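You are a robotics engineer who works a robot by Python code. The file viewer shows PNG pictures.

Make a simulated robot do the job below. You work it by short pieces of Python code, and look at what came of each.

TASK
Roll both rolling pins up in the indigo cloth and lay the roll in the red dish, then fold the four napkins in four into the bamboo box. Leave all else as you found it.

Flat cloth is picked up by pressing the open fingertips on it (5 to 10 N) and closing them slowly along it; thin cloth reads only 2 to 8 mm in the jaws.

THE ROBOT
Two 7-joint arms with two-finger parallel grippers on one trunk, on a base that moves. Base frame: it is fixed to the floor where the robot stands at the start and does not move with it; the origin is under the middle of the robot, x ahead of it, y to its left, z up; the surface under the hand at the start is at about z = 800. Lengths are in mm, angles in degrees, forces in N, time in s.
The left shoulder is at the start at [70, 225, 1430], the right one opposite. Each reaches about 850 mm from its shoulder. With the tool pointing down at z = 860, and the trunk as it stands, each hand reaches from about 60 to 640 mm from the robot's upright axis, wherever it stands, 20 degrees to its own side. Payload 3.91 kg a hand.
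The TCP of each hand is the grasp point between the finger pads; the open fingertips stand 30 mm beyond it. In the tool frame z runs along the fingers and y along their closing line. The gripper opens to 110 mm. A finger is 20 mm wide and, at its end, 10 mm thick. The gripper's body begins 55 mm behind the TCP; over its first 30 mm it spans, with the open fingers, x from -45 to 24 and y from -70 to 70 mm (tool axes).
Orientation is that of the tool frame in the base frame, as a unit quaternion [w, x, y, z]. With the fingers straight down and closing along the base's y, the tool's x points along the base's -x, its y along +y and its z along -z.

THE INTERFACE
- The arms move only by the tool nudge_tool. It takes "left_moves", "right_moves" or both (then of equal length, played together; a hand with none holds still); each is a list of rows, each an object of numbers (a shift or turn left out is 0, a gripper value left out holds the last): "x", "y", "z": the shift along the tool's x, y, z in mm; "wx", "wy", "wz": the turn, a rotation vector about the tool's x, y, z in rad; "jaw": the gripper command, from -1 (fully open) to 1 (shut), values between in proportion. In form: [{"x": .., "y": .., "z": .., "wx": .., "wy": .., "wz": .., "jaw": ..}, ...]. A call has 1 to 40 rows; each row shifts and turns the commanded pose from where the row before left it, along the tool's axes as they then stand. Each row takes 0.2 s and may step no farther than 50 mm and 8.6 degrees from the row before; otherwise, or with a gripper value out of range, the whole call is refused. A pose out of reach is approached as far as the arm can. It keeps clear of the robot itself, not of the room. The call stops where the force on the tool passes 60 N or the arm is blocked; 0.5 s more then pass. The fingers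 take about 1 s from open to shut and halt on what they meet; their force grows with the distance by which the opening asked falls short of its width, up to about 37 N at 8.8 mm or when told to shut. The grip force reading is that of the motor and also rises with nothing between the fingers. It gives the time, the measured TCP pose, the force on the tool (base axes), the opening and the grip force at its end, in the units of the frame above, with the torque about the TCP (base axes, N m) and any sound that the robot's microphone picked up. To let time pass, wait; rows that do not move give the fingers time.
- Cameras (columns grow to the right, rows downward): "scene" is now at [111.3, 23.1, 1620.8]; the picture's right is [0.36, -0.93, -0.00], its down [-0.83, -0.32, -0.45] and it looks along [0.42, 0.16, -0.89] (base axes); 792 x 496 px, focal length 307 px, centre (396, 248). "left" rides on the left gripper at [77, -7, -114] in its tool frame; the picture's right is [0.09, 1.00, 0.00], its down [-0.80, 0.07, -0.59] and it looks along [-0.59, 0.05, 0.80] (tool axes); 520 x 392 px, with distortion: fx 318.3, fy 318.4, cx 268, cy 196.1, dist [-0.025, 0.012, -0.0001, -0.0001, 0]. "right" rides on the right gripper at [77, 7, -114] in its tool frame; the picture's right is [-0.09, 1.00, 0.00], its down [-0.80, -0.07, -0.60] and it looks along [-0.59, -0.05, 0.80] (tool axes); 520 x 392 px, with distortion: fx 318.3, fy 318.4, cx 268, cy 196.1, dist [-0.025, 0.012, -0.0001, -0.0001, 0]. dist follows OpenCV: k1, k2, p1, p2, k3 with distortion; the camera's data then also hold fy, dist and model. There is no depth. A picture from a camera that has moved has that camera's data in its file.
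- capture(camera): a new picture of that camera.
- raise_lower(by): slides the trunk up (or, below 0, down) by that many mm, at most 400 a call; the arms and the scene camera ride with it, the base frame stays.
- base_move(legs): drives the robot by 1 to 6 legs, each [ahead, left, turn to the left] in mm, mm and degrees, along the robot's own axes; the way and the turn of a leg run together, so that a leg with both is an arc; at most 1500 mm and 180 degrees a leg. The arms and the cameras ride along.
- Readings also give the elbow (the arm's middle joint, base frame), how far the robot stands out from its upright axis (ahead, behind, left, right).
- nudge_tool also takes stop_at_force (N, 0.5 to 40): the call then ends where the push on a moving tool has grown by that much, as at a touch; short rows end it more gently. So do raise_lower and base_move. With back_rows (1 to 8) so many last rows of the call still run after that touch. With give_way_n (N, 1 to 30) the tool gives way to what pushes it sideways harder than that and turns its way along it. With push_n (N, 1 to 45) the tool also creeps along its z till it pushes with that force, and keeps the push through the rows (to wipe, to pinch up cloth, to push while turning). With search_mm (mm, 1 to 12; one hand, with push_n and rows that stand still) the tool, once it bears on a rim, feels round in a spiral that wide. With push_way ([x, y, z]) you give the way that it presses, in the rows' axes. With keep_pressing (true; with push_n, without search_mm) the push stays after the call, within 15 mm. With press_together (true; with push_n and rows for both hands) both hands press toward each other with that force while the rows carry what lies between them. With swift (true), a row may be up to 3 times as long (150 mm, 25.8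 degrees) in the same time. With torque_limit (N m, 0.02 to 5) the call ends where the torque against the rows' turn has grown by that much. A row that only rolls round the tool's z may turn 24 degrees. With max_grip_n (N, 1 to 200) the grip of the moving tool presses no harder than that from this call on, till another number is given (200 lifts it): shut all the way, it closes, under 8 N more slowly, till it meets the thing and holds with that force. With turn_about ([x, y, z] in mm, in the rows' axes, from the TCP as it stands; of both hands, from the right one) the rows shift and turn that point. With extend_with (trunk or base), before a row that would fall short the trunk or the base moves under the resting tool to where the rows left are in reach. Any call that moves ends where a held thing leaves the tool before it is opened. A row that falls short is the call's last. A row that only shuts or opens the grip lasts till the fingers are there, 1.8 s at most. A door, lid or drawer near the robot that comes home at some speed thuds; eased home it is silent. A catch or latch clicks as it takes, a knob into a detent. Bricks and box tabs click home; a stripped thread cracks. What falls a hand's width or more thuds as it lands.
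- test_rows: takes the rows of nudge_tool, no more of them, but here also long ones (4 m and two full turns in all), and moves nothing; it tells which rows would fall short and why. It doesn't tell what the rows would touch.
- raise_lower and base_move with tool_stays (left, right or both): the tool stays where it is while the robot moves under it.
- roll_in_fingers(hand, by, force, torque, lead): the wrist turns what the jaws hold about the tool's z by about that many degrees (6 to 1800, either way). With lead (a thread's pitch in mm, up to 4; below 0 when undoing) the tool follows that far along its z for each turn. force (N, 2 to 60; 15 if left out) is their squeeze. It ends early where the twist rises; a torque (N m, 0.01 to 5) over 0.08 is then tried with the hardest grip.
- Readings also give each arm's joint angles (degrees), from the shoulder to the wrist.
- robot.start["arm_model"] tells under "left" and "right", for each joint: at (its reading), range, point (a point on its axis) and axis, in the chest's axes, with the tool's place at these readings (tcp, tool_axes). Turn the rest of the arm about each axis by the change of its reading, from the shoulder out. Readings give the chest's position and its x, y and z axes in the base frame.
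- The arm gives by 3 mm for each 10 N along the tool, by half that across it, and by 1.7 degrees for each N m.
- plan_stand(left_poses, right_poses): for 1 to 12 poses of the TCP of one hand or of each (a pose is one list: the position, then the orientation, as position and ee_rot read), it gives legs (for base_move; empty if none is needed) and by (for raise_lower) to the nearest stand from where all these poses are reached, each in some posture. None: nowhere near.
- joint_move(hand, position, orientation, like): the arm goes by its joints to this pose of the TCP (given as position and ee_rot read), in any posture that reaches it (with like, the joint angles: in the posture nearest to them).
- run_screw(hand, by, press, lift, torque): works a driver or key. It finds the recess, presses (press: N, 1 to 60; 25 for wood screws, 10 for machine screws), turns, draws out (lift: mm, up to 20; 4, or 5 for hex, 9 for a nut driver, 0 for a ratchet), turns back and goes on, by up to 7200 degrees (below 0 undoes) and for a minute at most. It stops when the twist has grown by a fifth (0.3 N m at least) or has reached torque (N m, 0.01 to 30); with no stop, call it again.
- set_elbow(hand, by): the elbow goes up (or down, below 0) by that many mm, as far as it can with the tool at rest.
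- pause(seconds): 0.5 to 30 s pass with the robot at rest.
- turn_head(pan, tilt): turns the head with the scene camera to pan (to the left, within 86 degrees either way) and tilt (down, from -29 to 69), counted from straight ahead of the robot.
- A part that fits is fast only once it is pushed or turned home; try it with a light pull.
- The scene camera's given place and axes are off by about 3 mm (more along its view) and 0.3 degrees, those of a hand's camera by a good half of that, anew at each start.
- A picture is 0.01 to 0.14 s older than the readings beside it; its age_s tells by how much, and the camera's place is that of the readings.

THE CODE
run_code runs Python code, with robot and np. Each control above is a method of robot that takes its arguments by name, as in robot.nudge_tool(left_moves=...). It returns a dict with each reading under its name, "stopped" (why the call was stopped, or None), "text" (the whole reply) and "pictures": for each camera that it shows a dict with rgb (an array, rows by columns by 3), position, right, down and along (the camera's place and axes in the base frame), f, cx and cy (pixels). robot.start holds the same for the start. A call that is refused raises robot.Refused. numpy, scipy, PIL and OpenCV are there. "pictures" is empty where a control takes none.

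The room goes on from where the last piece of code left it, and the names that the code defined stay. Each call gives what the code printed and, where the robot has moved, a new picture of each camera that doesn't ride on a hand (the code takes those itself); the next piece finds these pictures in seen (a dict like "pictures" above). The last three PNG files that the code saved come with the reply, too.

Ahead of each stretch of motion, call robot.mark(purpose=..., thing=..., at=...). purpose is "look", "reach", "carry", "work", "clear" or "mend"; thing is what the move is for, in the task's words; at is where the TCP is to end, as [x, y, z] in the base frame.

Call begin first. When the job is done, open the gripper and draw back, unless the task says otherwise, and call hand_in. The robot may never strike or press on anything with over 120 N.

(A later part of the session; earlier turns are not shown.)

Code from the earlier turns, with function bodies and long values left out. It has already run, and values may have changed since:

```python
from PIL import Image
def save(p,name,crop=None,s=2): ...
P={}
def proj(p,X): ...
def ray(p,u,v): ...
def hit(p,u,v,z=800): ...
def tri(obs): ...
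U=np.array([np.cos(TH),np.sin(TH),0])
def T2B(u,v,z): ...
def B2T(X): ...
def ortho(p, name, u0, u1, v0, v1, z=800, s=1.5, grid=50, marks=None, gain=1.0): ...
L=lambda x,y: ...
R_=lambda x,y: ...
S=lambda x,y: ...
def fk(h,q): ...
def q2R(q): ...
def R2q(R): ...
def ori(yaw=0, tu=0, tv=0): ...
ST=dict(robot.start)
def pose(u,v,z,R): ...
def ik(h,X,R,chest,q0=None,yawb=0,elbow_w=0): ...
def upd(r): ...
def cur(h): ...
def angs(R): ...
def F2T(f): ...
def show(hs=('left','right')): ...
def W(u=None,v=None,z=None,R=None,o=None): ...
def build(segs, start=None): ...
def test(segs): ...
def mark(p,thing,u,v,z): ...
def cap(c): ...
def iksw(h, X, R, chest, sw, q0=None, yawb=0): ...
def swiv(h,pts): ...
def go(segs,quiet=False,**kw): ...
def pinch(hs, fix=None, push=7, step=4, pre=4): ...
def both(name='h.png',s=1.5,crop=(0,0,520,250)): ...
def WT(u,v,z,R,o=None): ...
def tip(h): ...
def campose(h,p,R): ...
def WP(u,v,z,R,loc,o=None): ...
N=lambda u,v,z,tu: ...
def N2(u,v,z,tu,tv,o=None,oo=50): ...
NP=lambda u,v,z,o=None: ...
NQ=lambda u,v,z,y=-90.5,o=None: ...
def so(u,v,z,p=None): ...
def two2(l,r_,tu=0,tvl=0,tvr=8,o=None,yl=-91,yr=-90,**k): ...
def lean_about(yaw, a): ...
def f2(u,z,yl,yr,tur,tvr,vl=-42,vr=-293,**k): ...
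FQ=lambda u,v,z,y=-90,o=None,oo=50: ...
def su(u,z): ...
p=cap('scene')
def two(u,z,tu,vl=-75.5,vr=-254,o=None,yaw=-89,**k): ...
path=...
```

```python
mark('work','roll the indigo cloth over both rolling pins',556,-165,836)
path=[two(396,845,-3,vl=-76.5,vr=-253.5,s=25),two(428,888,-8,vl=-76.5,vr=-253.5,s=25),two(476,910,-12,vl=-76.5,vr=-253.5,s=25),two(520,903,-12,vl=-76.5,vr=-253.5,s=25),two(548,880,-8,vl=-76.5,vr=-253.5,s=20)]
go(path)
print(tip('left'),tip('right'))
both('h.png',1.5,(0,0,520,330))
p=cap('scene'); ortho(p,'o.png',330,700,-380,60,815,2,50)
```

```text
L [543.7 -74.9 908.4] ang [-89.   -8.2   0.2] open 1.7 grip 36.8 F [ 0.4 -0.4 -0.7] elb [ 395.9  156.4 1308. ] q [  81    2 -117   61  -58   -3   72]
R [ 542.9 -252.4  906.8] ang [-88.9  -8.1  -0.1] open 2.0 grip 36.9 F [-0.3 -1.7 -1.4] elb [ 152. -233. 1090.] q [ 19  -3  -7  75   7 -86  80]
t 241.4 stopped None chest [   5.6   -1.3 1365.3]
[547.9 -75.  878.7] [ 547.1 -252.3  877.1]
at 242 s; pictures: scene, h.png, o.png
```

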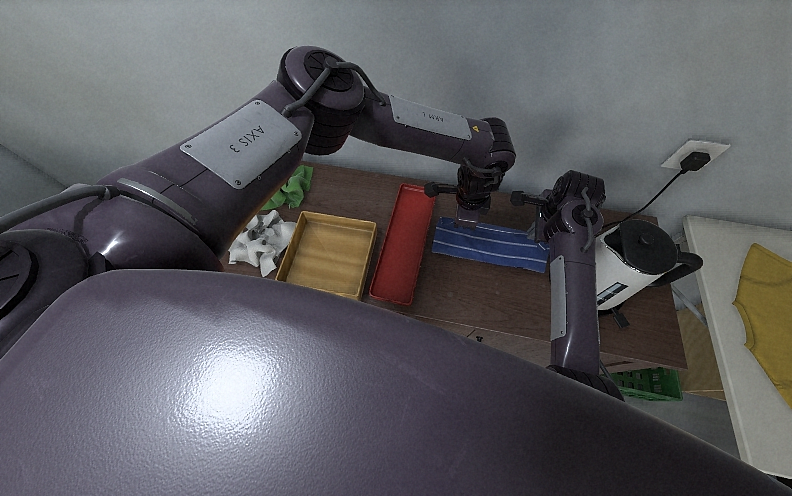

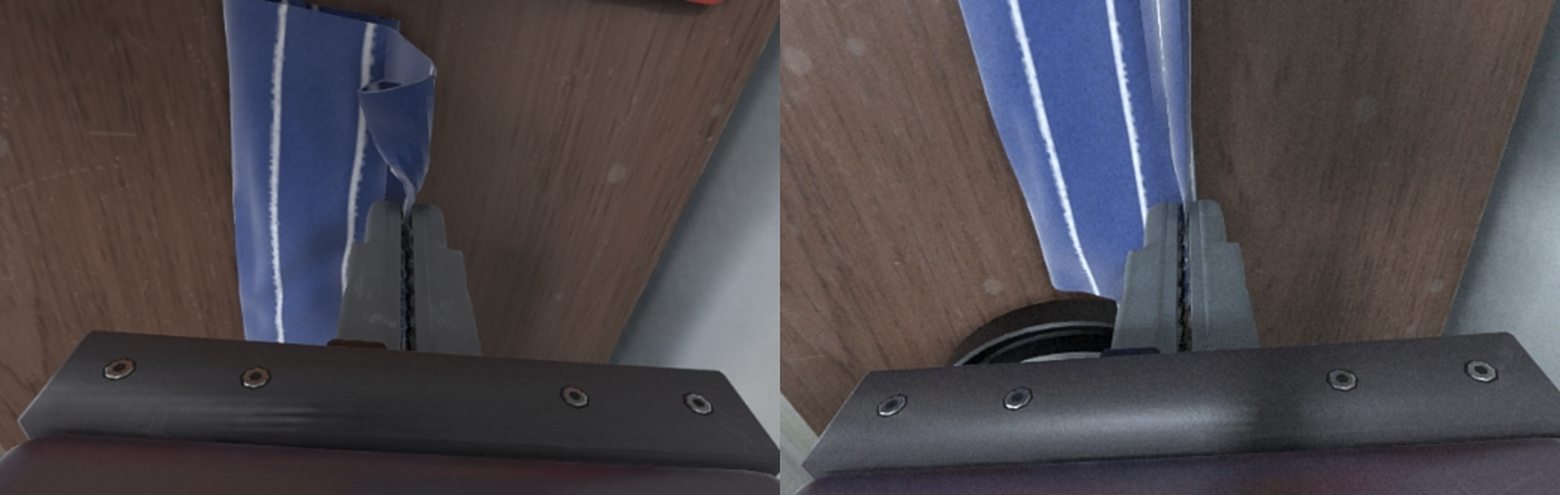

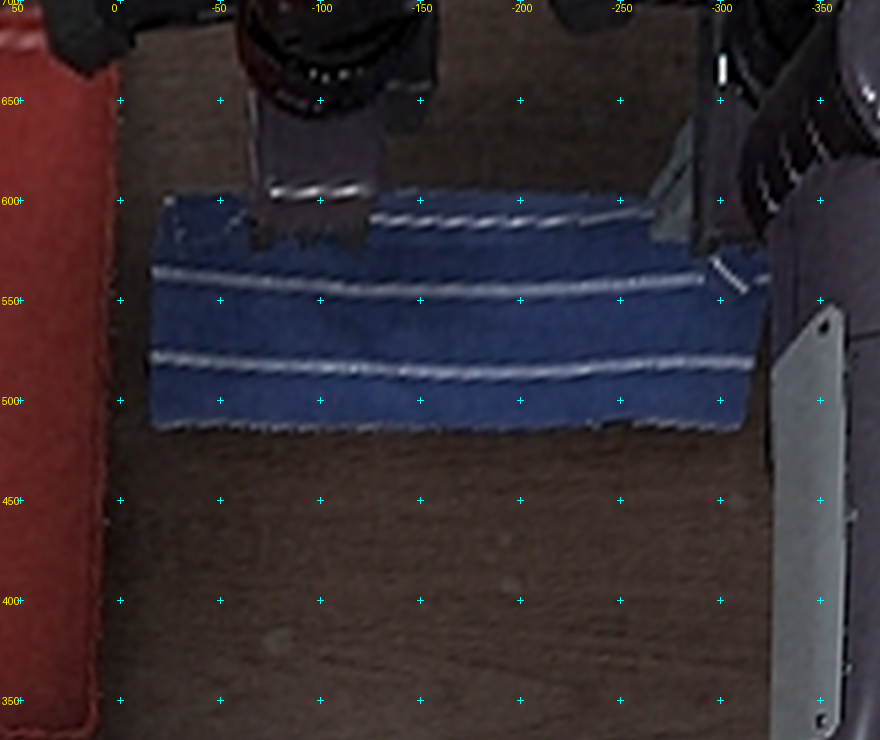

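```python
k=dict(vl=-76,vr=-253.5)
path=[two(563,854,-3,s=16,**k),two(566,830,3,s=13,**k),two(559,809,8,s=10,**k)]
r=robot.test_rows(**build(path)[0]); print(r['text'][:300])
if 'short' not in r['text']:
    go(path)
    print(tip('left'),tip('right'))
    both('h.png',1.5,(0,0,520,330))
    p=cap('scene'); ortho(p,'o.png',400,700,-380,60,815,2,50)
```

```text
every row is in reach
L [566.8 -77.2 836.3] ang [-89.    8.1   0.1] open 1.7 grip 37.0 F [ 0.4 -0.8  0.2] elb [ 330.    95.4 1201. ] q [ 52 -14 -16  11 -24 -69 -37]
R [ 563.8 -254.2  836.9] ang [-89.    8.3  -0.3] open 2.0 grip 36.6 F [ 1.9  0.4 -0.3] elb [ 250.6 -237.1 1158. ] q [ 42  -6  -5  29   6 -80  81]
t 246.7 stopped None chest [   6.7   -1.8 1364.8]
[562.6 -77.2 806.6] [ 559.4 -254.   807.2]
at 247 s; pictures: scene, h.png, o.png
```

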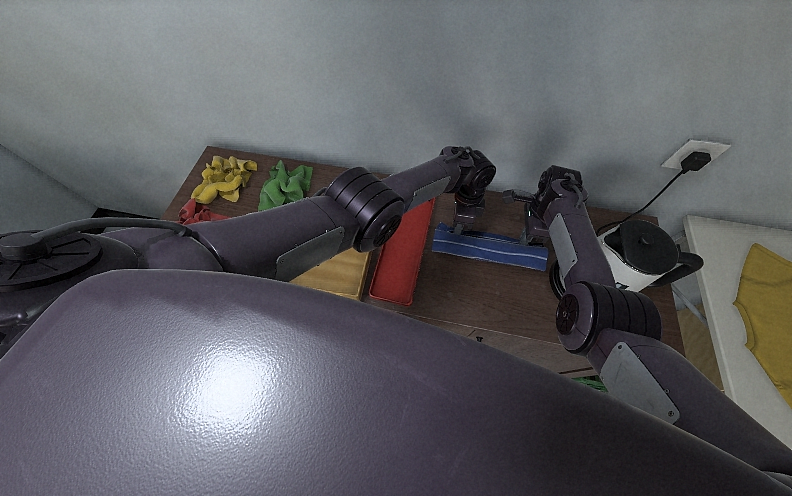

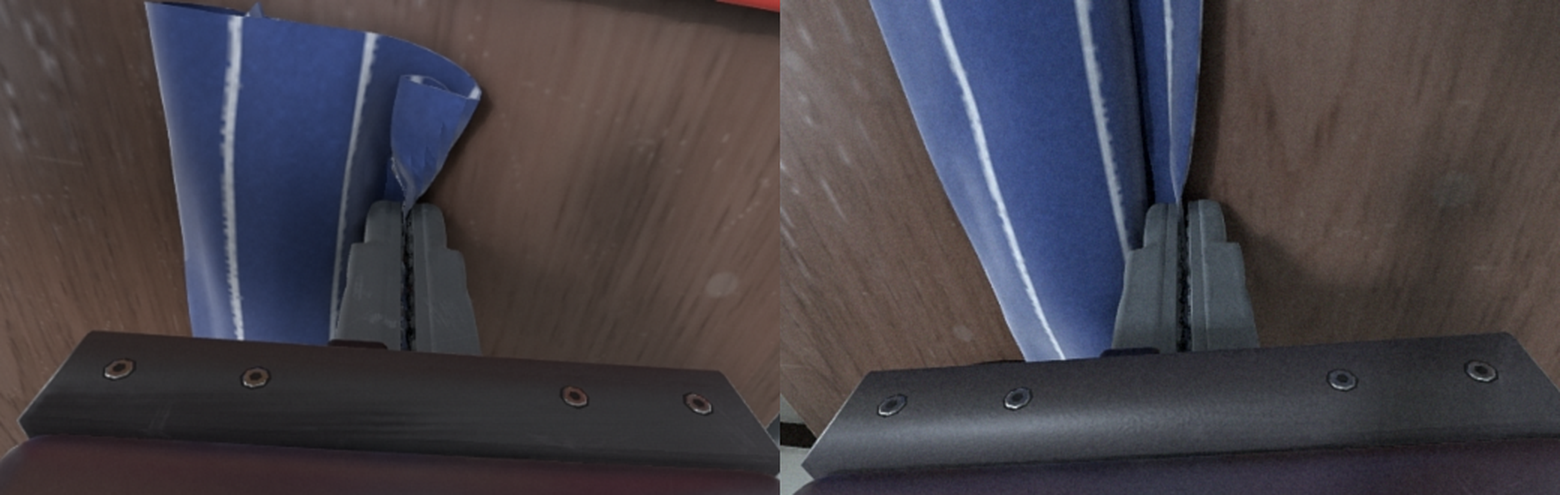

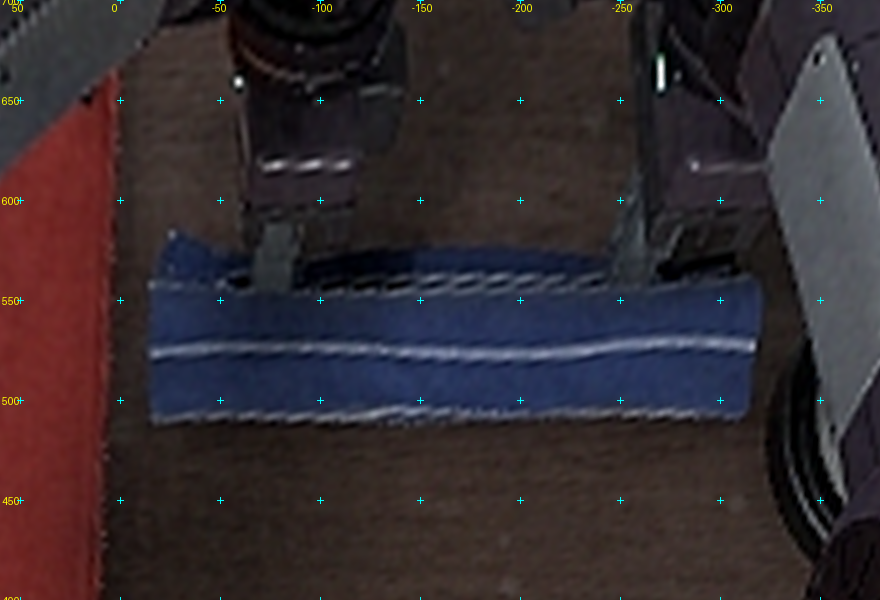

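```python
print(ST['stands out'],ST['robot x, y, heading'],ST['trunk travel left (down, up)'],ST['head pan, tilt'])
def lr(ul,ur,z,tu,o=None,**k): return dict(left=WT(ul,-77,z,ori(-89,tu),o),right=WT(ur,-254,z,ori(-89,tu),o),**k)
rel=[lr(563,560,807,5,16,n=1),lr(566,563,807,2,16,n=2),lr(570,567,807,0,16,n=1),lr(586,584,811,-5,16,n=2),lr(588,586,845,-8,16,n=1),lr(575,575,875,-8,16,n=1)]
nxt=[dict(left=W(520,40,925,ori(-65,-10),34),right=W(522,-175,900,ori(-89.5,-2),92),s=35,ramp=True),
     dict(left=W(450,170,940,ori(-30,-12),34),right=W(519,-165,885,ori(-90,0),92),s=40)]
r=robot.test_rows(**build(rel+nxt)[0]); print(r['text'][:600])
p=cap('scene'); save(p,'s.png',(150,120,400,300),4)
```

```text
[670.0, 260.0, 290.0, 290.0] [2.7, 2.0, -0.1] [-860.0, 80.0] [21.1, 63.3]
every row is in reach
at 247 s; pictures: scene, s.png
```

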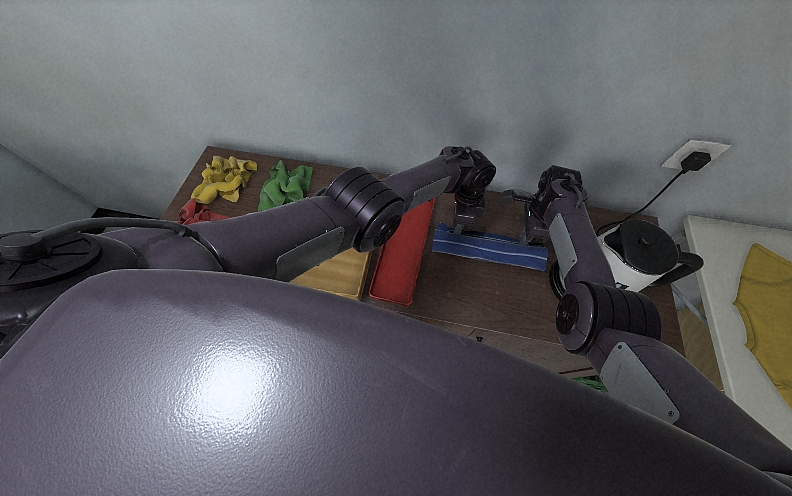

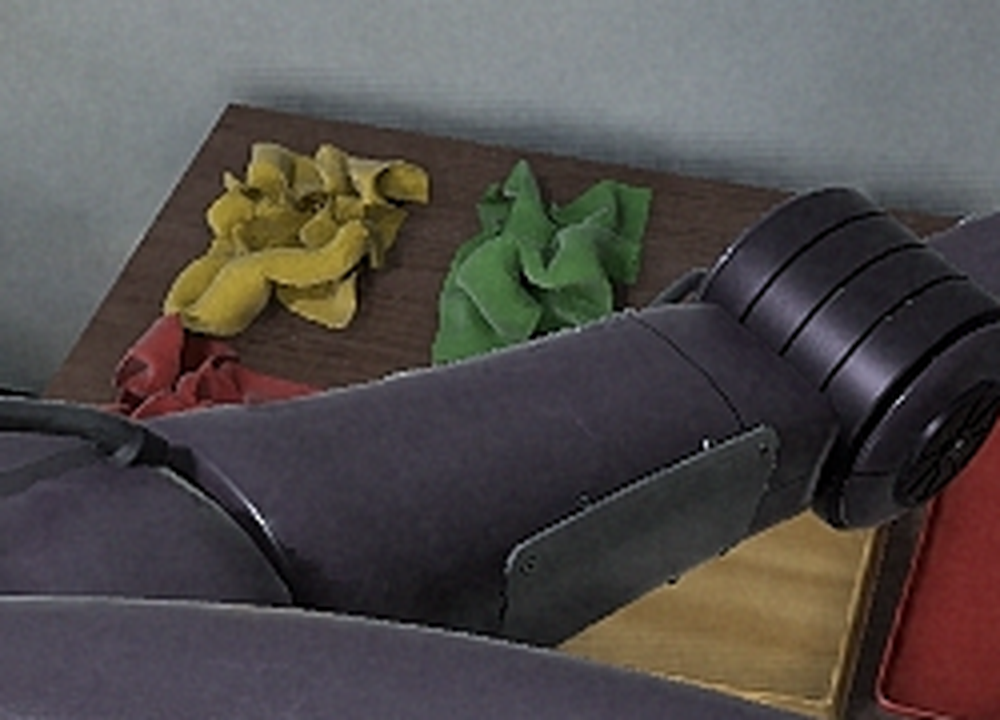

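```python
mark('clear','indigo cloth',575,-165,905)
go(rel,quiet=True)
both('h0.png',1.5,(0,0,520,300))
mark('reach','the roll',519,-165,835)
go(nxt)
cap('right'); save(P['right'],'h.png',None,2)
p=cap('scene'); ortho(p,'o.png',400,700,-380,60,815,2,50)
```

```text
L [451.5 168.9 940.9] ang [-30.  -11.8  -0. ] open 34.0 grip 0.0 F [ 1.2 -1.4  0.7] elb [  65.4  205.1 1067. ] q [-11  -3  10 115 -34 -92   3]
R [ 520.3 -165.1  884.9] ang [-90.    0.3  -0.3] open 91.7 grip 0.1 F [ 1.5 -0.8  0.1] elb [ 162.  -209.3 1095. ] q [ 21  -7 -18  68  15 -90  85]
t 252.4 stopped None chest [   4.6    0.1 1365.2]
at 252 s; pictures: scene, h0.png, h.png, o.png
```

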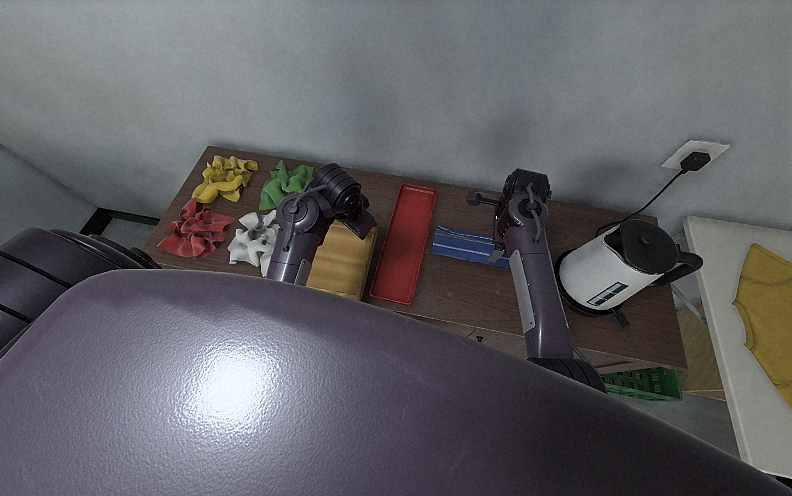

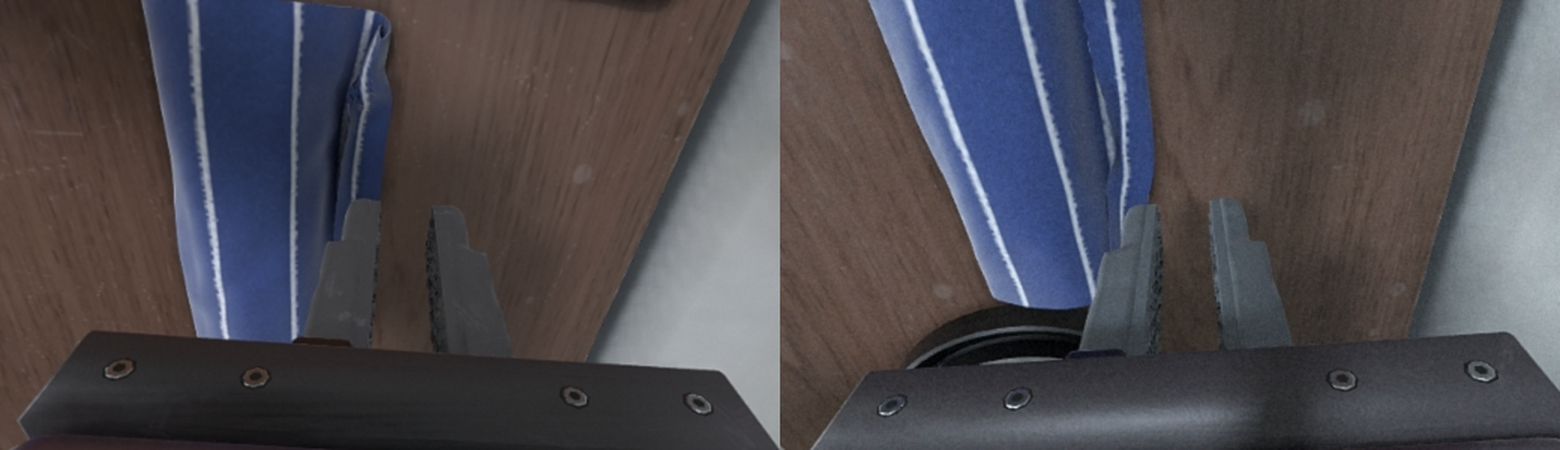

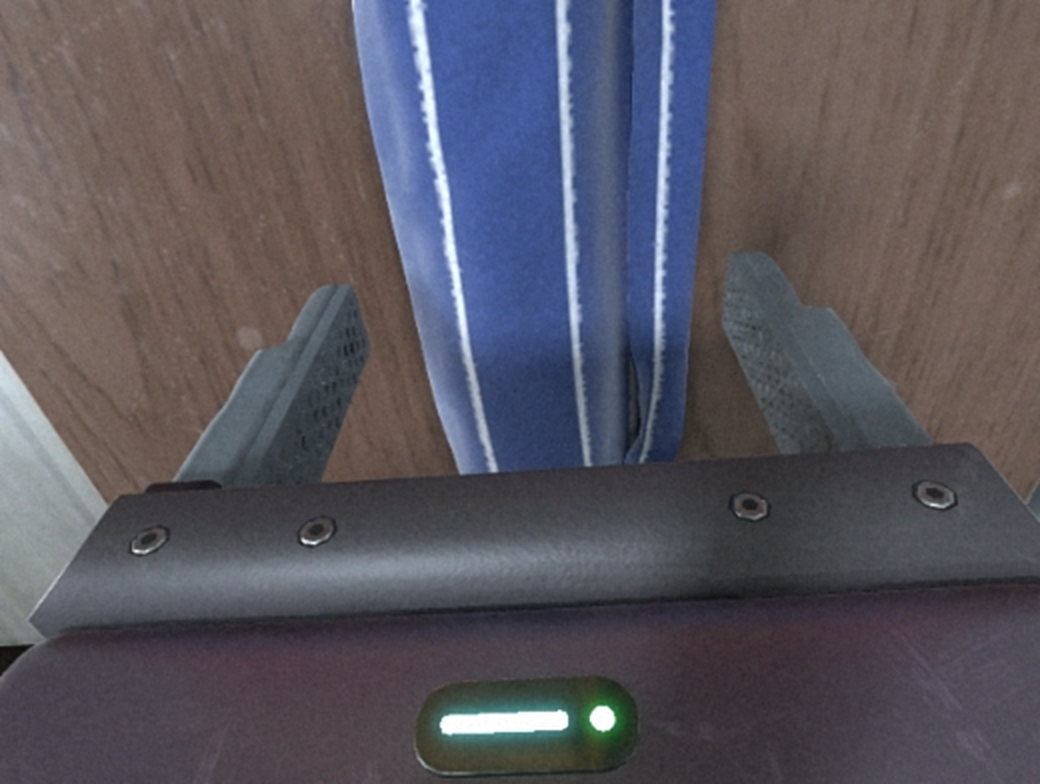

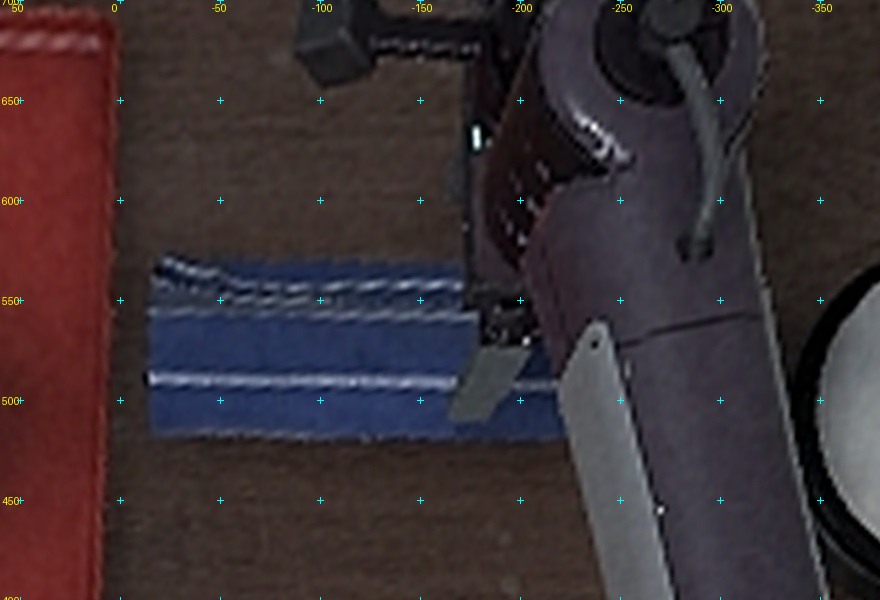

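```python
a=ortho(P['right'],None,450,600,-320,0,815,3,25); b=ortho(P['right'],None,450,600,-320,0,803,3,25)
im=Image.new('RGB',(a.width,a.height*2));im.paste(a,(0,0));im.paste(b,(0,a.height));im.save('o.png')
cap('left'); save(P['left'],'l.png',None,1.6)
```

```text
at 252 s; pictures: o.png, l.png
```

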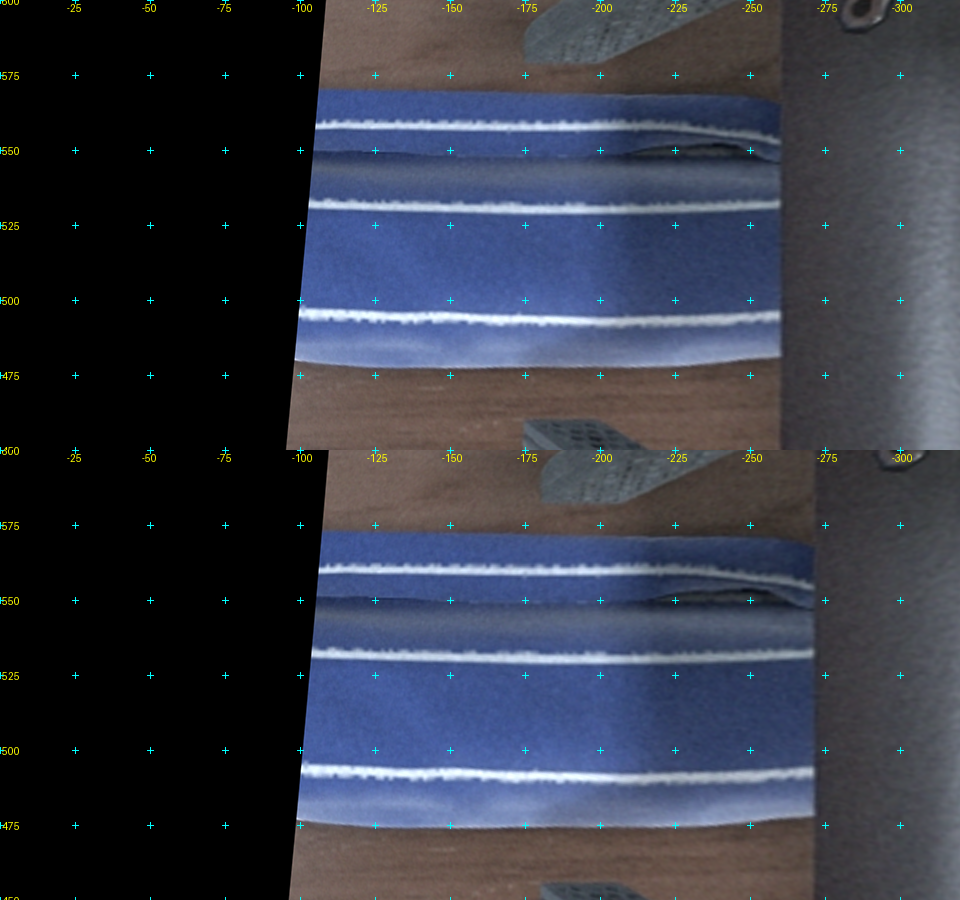

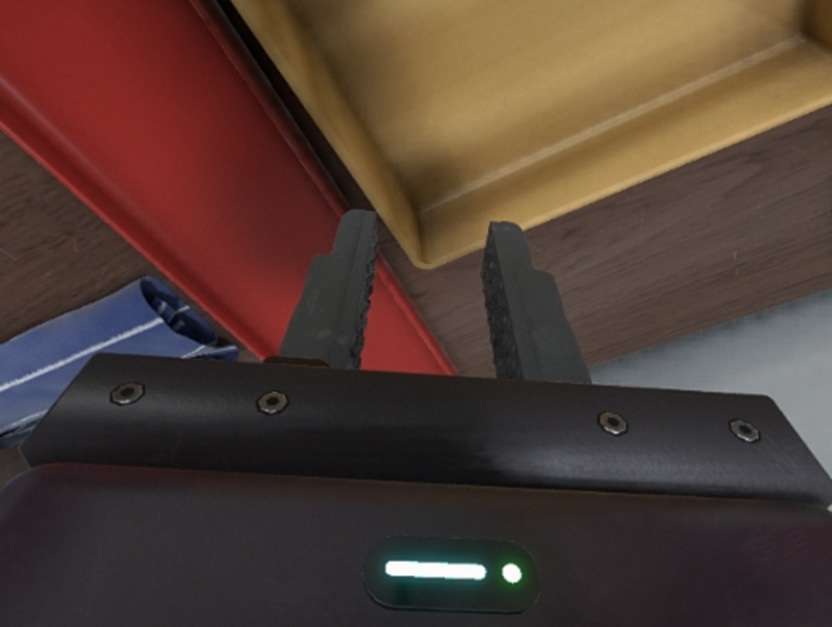

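```python
save(P['left'],'l.png',(40,160,170,240),8)
```

```text
at 252 s; pictures: l.png
```

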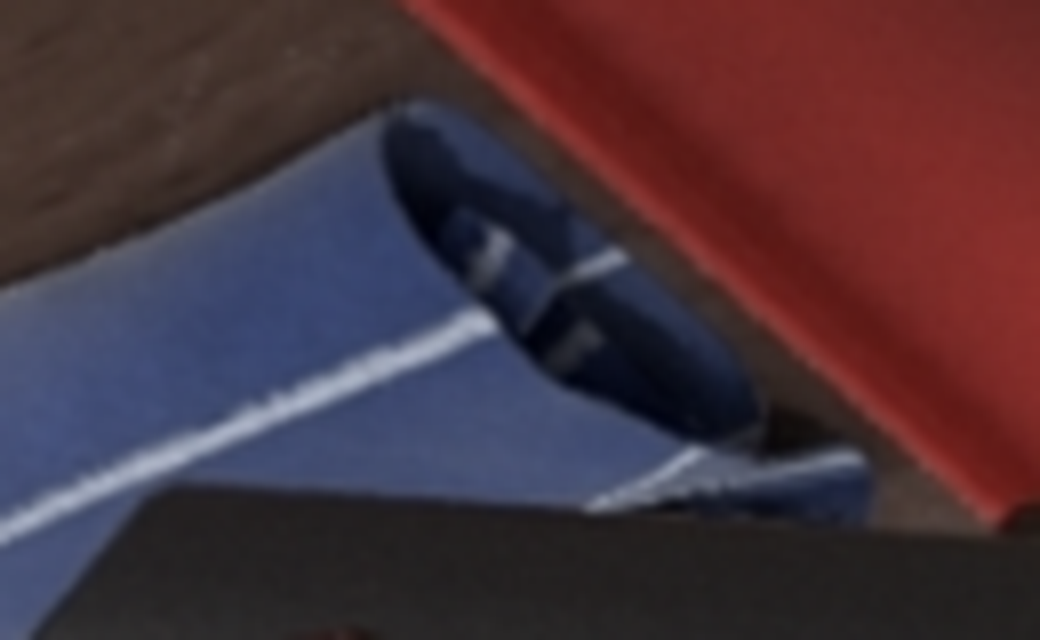

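```python
R=ori(-90,0)
mark('reach','the roll',510,-165.5,834)
go([dict(right=W(510,-165.5,862,R,79),s=14),dict(right=W(509.3,-165.5,834.5,R,79),s=8)],quiet=False)
cap('right'); save(P['right'],'h0.png',(0,0,520,260),2)
```

```text
R [ 509.9 -166.3  834.4] ang [-90.   -0.3   0.2] open 78.9 grip 0.0 F [-0.6  0.6 -1.2] elb [ 154.9 -209.1 1091. ] q [ 19  -7 -17  62  10 -82  89]
t 254.1 stopped None chest [   4.4   -0.1 1364.4]
at 255 s; pictures: scene, h0.png
```

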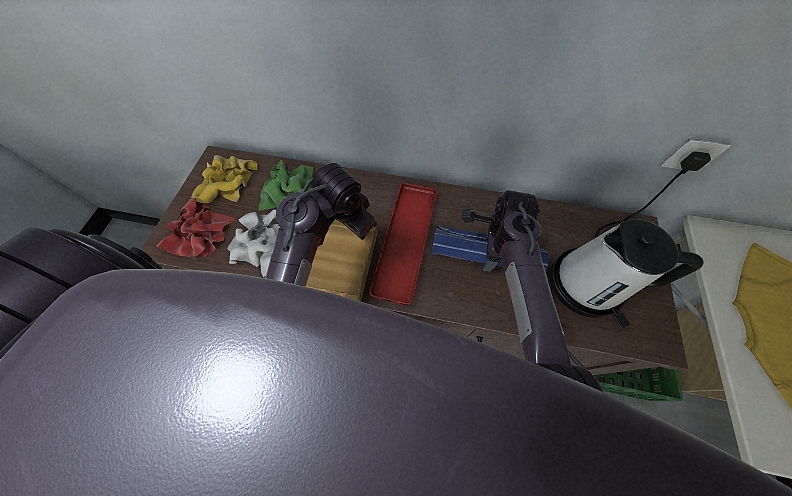

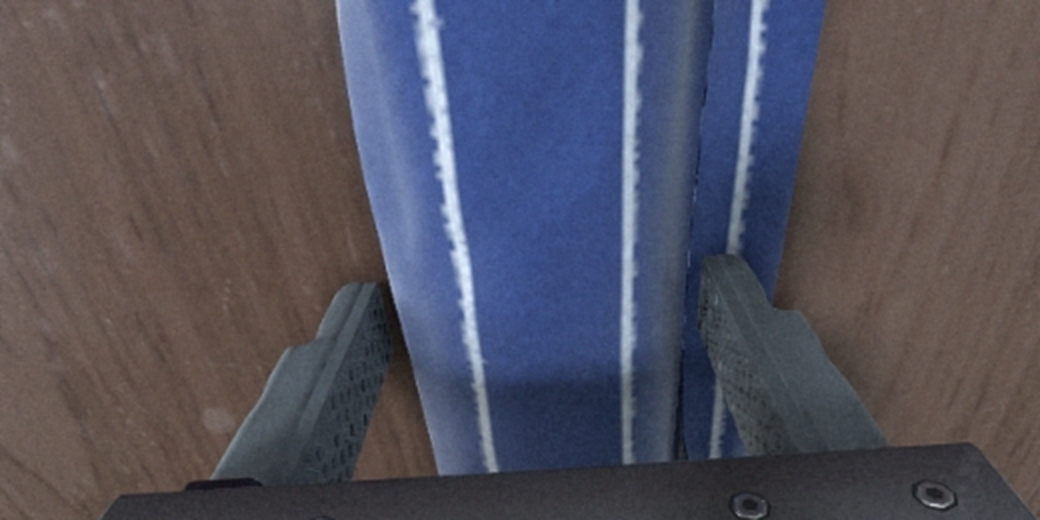

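```python
go([dict(right=W(511.5,None,834,None,74),n=1),dict(right=W(513,None,None,None,69),n=1),dict(right=W(514.5,None,None,None,64),n=1),dict(right=W(515,None,None,None,60),n=1),dict(right=W(None,None,None,None,0),n=5)],max_grip_n=10)
cap('right'); save(P['right'],'h0.png',(0,0,520,260),2)
cap('left'); save(P['left'],'l.png',(0,150,200,300),5)
```

```text
R [ 514.4 -166.   832.9] ang [-90.   -0.1   0.2] open 57.4 grip 8.7 F [ 0.5 -0.9 -1.7] elb [ 160.2 -208.  1094. ] q [ 20  -8 -17  60  10 -82  89]
t 261.0 stopped None chest [   4.6    0.1 1364.5]
at 261 s; pictures: scene, h0.png, l.png
```

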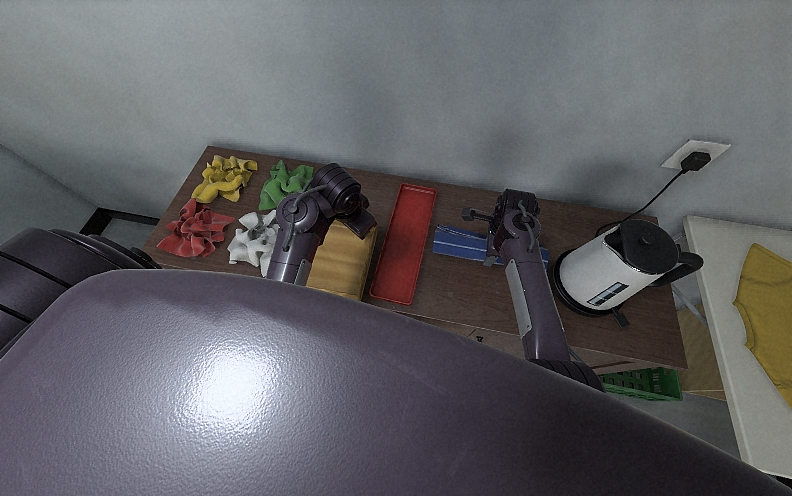

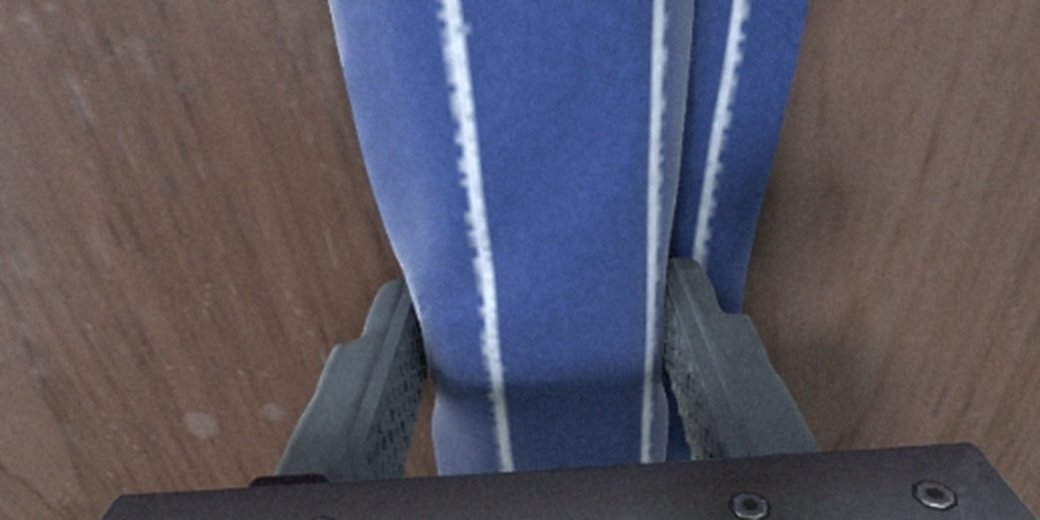

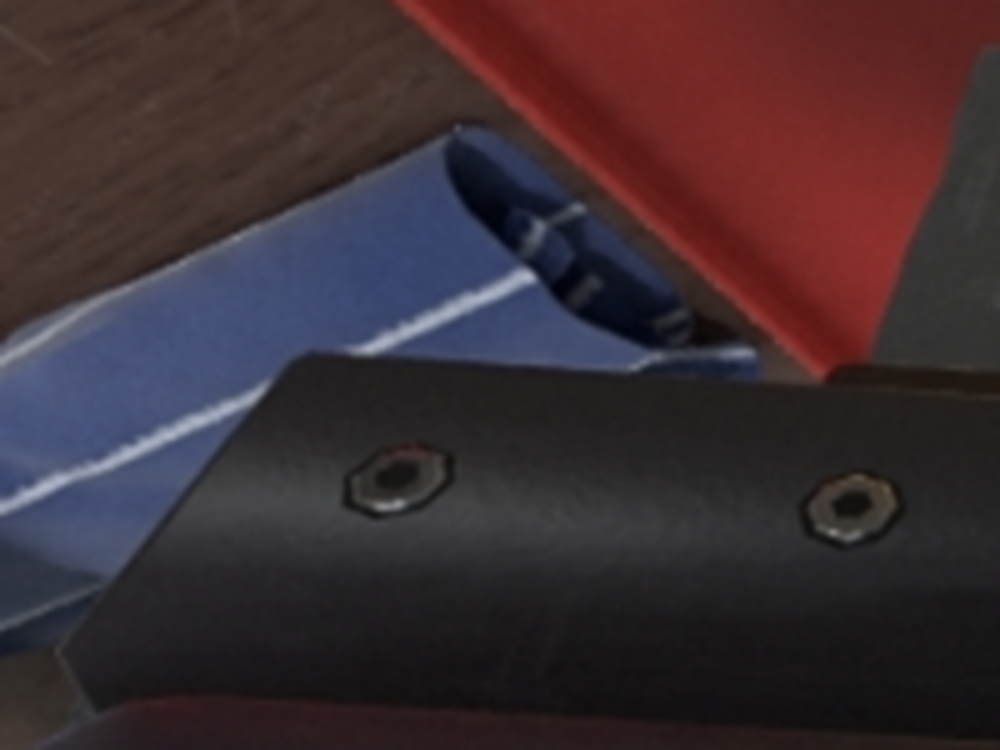

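```python
mark('carry','the roll',510,59.5,838)
go([dict(right=W(514,-165,845),s=5),dict(right=W(512,-160,880),s=10)])
cap('right'); save(P['right'],'h0.png',(0,0,520,260),2)
cap('left'); save(P['left'],'l.png',(0,100,250,300),4)
p=cap('scene'); save(p,'s.png',(400,190,600,310),5)
```

```text
R [ 511.8 -159.4  880.3] ang [-90.   -0.1   0.2] open 57.4 grip 9.1 F [-0.2 -0.7 -3.2] elb [ 152.5 -211.7 1090. ] q [ 19  -7 -19  70  12 -90  89]
t 262.9 stopped None chest [   4.6    0.1 1364.5]
at 263 s; pictures: scene, h0.png, l.png, s.png
```

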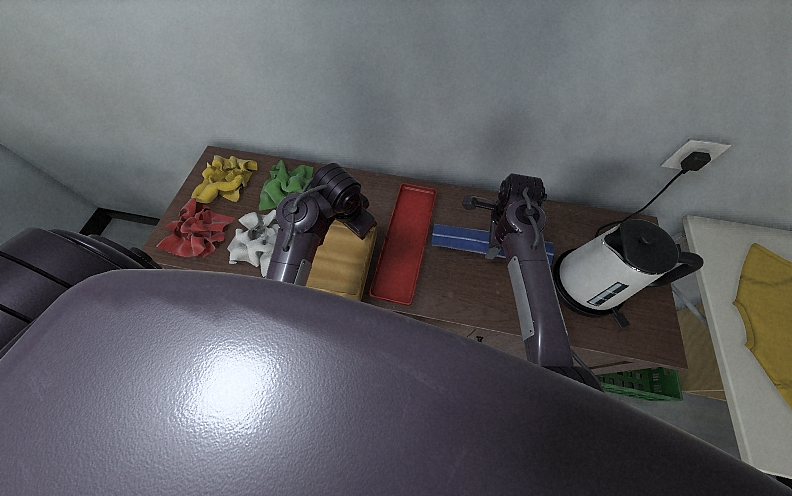

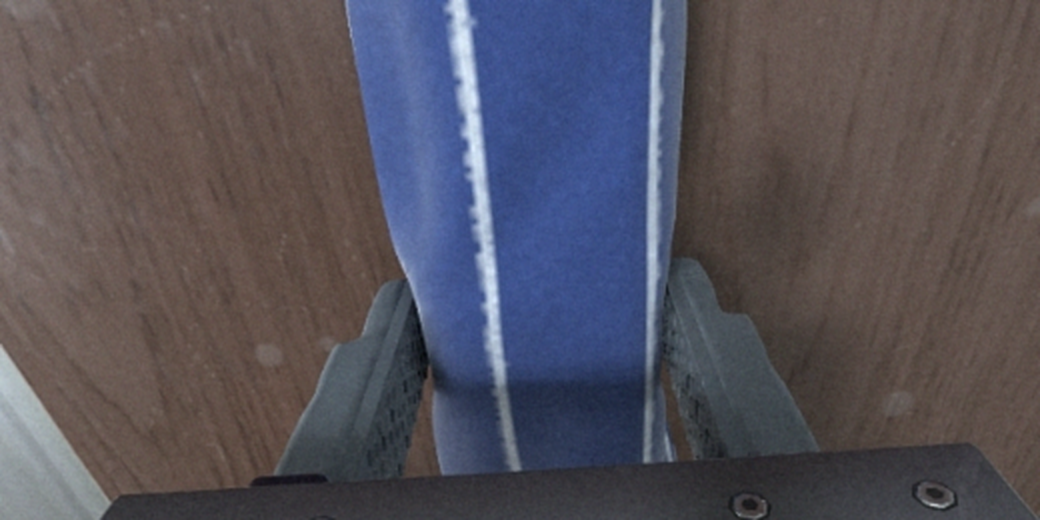

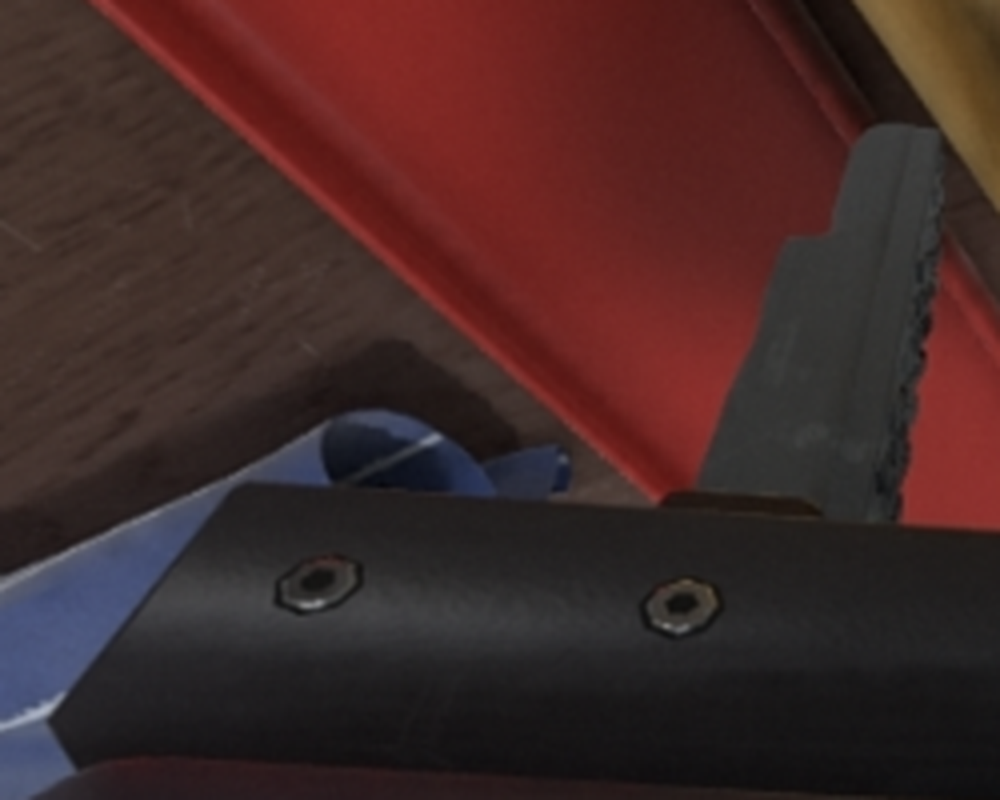

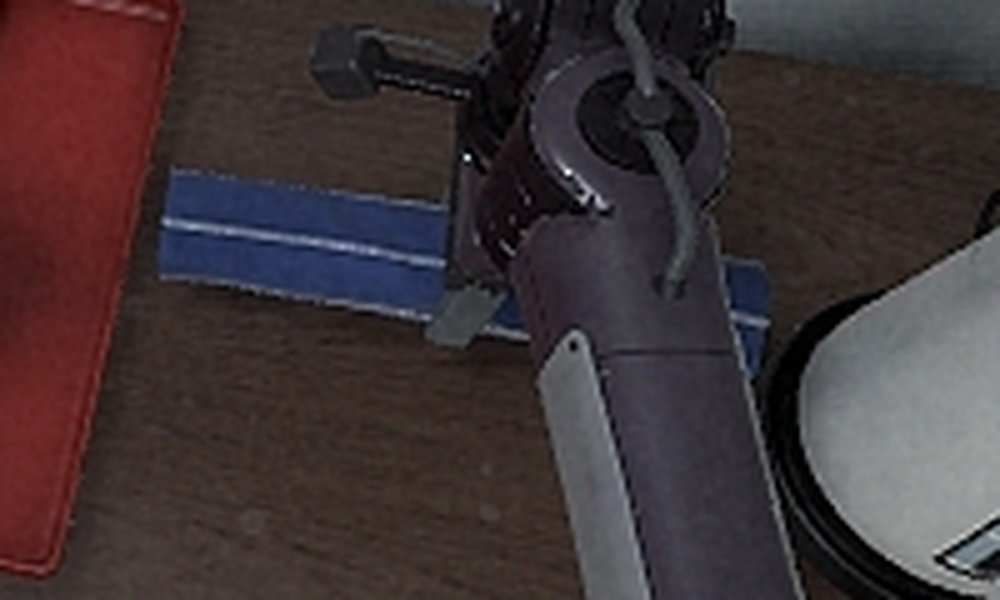

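```python
print(ST['robot x, y, heading'])
seg=[dict(right=W(500,-165,872,ori(-11,0)),r=7)]
r=robot.test_rows(**build(seg)[0]); print(r['text'][:600])
def base():
    x,y,hd=ST['robot x, y, heading']; b=B2T(np.array([x,y,0.])); return b[0],b[1],hd-np.degrees(np.arctan2(U[1],U[0]))
print(base(), U)
def leg_to(u,v,hd=0):
    # one leg (arc) that ends at (u,v) with heading hd (table frame)
    u0,v0,h0=base(); th=np.radians(hd-h0); d=np.array([u-u0,v-v0]); a=np.radians(h0)
    d=np.array([[np.cos(a),np.sin(a)],[-np.sin(a),np.cos(a)]])@d
    if abs(th)>1e-4:
        M=np.array([[np.sin(th),-(1-np.cos(th))],[1-np.cos(th),np.sin(th)]])/th; d=np.linalg.solve(M,d)
    return [float(d[0]),float(d[1]),float(np.degrees(th))]
print(leg_to(0,120,0))
```

```text
[2.7, 2.0, -0.1]
every row is in reach
(np.float64(2.9903967608220623), np.float64(1.5321642251615586), np.float64(-9.500000000000002)) [1.  0.2 0. ]
[-12.804898201884912, 117.9483909875928, 9.500000000000002]
at 263 s; pictures: scene
```

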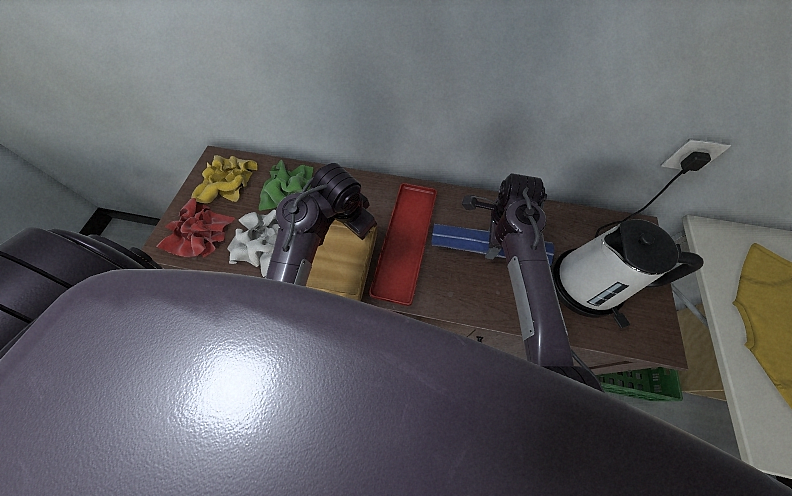

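```python
seg=[dict(right=W(508,-125,874,ori(-1.6,0)),r=7)]
r=robot.test_rows(**build(seg)[0]); print(r['text'][:300])
if 'short' not in r['text']:
    go(seg)
    r=upd(robot.base_move(legs=[leg_to(0,260,0)],tool_stays='right')); print(r['text'][:300]); show(); print(base())
    cap('right'); save(P['right'],'h0.png',None,1.6)
    cap('left'); save(P['left'],'l.png',None,1.6)
```

```text
every row is in reach
R [ 508.5 -124.8  873.9] ang [-1.4  0.1 -0.1] open 57.4 grip 8.3 F [-0.8 -0.9 -2.8] elb [ 164.1 -214.7 1095. ] q [ 22  -6 -18  66 -27 -88  38]
t 266.3 stopped None chest [   4.8    0.1 1364.5]
t: 273.9
left_position: [328.1, 556.1, 941.3]
left_ee_rot: [0.094, 0.098, 0.99, 0.044]
left_ft_force: [1.7, 0.5, 0.5]
left_moment: [-0.04, 0.23, -0.15]
left_opening: 34.0
left_grip_force: 0.0
left_joint angles: [-11.1, -3.0, 9.8, 114.8, -34.1, -91.5, 3.1]
left_elbow: [-49.0, 467.0, 1067.0]
right_pos
L [414.5 495.  941.3] ang [-20.7 -11.7  -2.1] open 34.0 grip 0.0 F [1.8 0.2 0.5] elb [  27.9  468.7 1067. ] q [-11  -3  10 115 -34 -92   3]
R [ 506.9 -129.4  873.8] ang [-1.5 -0.1  0. ] open 57.4 grip 9.0 F [-0.  -0.1 -2.4] elb [ 175.1  -25.9 1091. ] q [ 18   9  24  69 -42 -89  18]
t 273.9 stopped None chest [   1.   255.6 1365.1]
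(np.float64(-4.571131302633529), np.float64(257.70703280782635), np.float64(-1.7763568394002505e-15))
at 274 s; pictures: scene, h0.png, l.png
```

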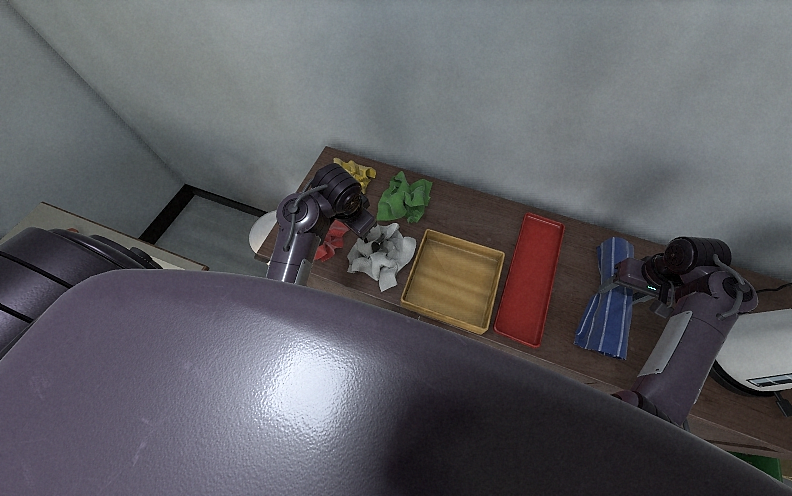

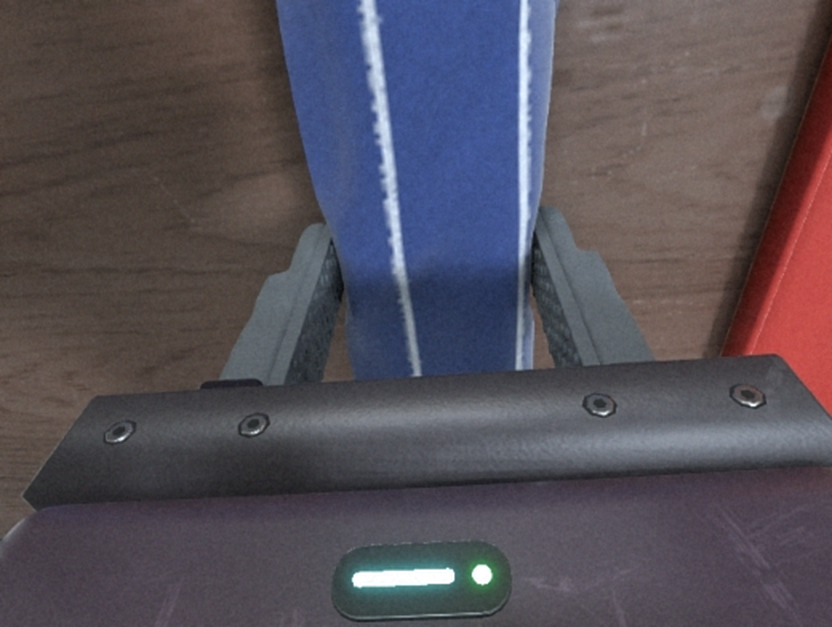

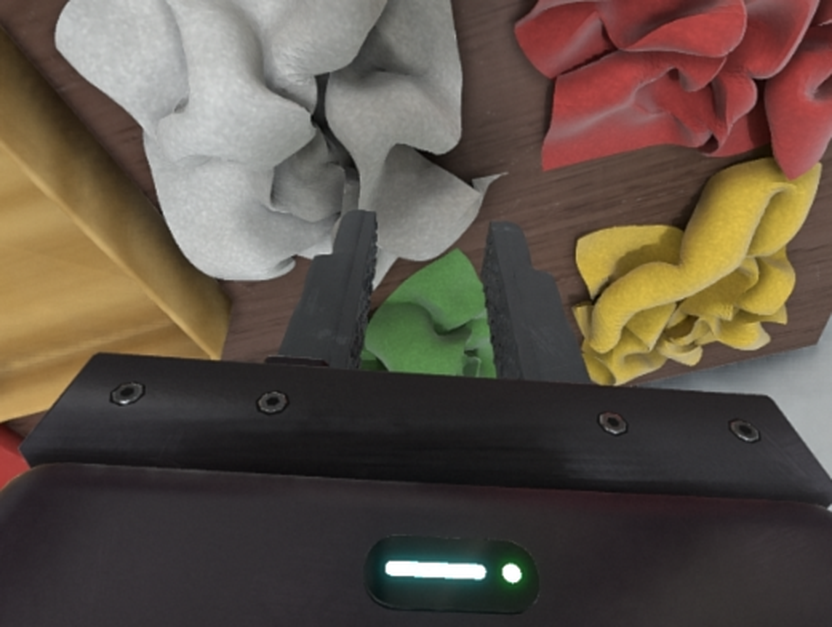

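```python
p=cap('scene'); VIEWS={'a_scene':p,'a_left':P['left']}
ortho(p,'o.png',300,760,-250,400,818,1.8,50)
save(p,'s.png',(540,210,700,380),5)
save(p,'s2.png',(0,150,330,300),3)
for px in((42,203),(207,267)):
    print([np.round(hit(p,*px,z)) for z in (0,400,600,750,900)])
```

```text
[array([-102., 2716.,    0.]), array([ -59., 2092.,  400.]), array([ -38., 1781.,  600.]), array([ -22., 1547.,  750.]), array([  -6., 1314.,  900.])]
[array([ 104., 1526.,    0.]), array([  93., 1209.,  400.]), array([  88., 1050.,  600.]), array([ 84., 931., 750.]), array([ 80., 812., 900.])]
at 274 s; pictures: o.png, s.png, s2.png
```

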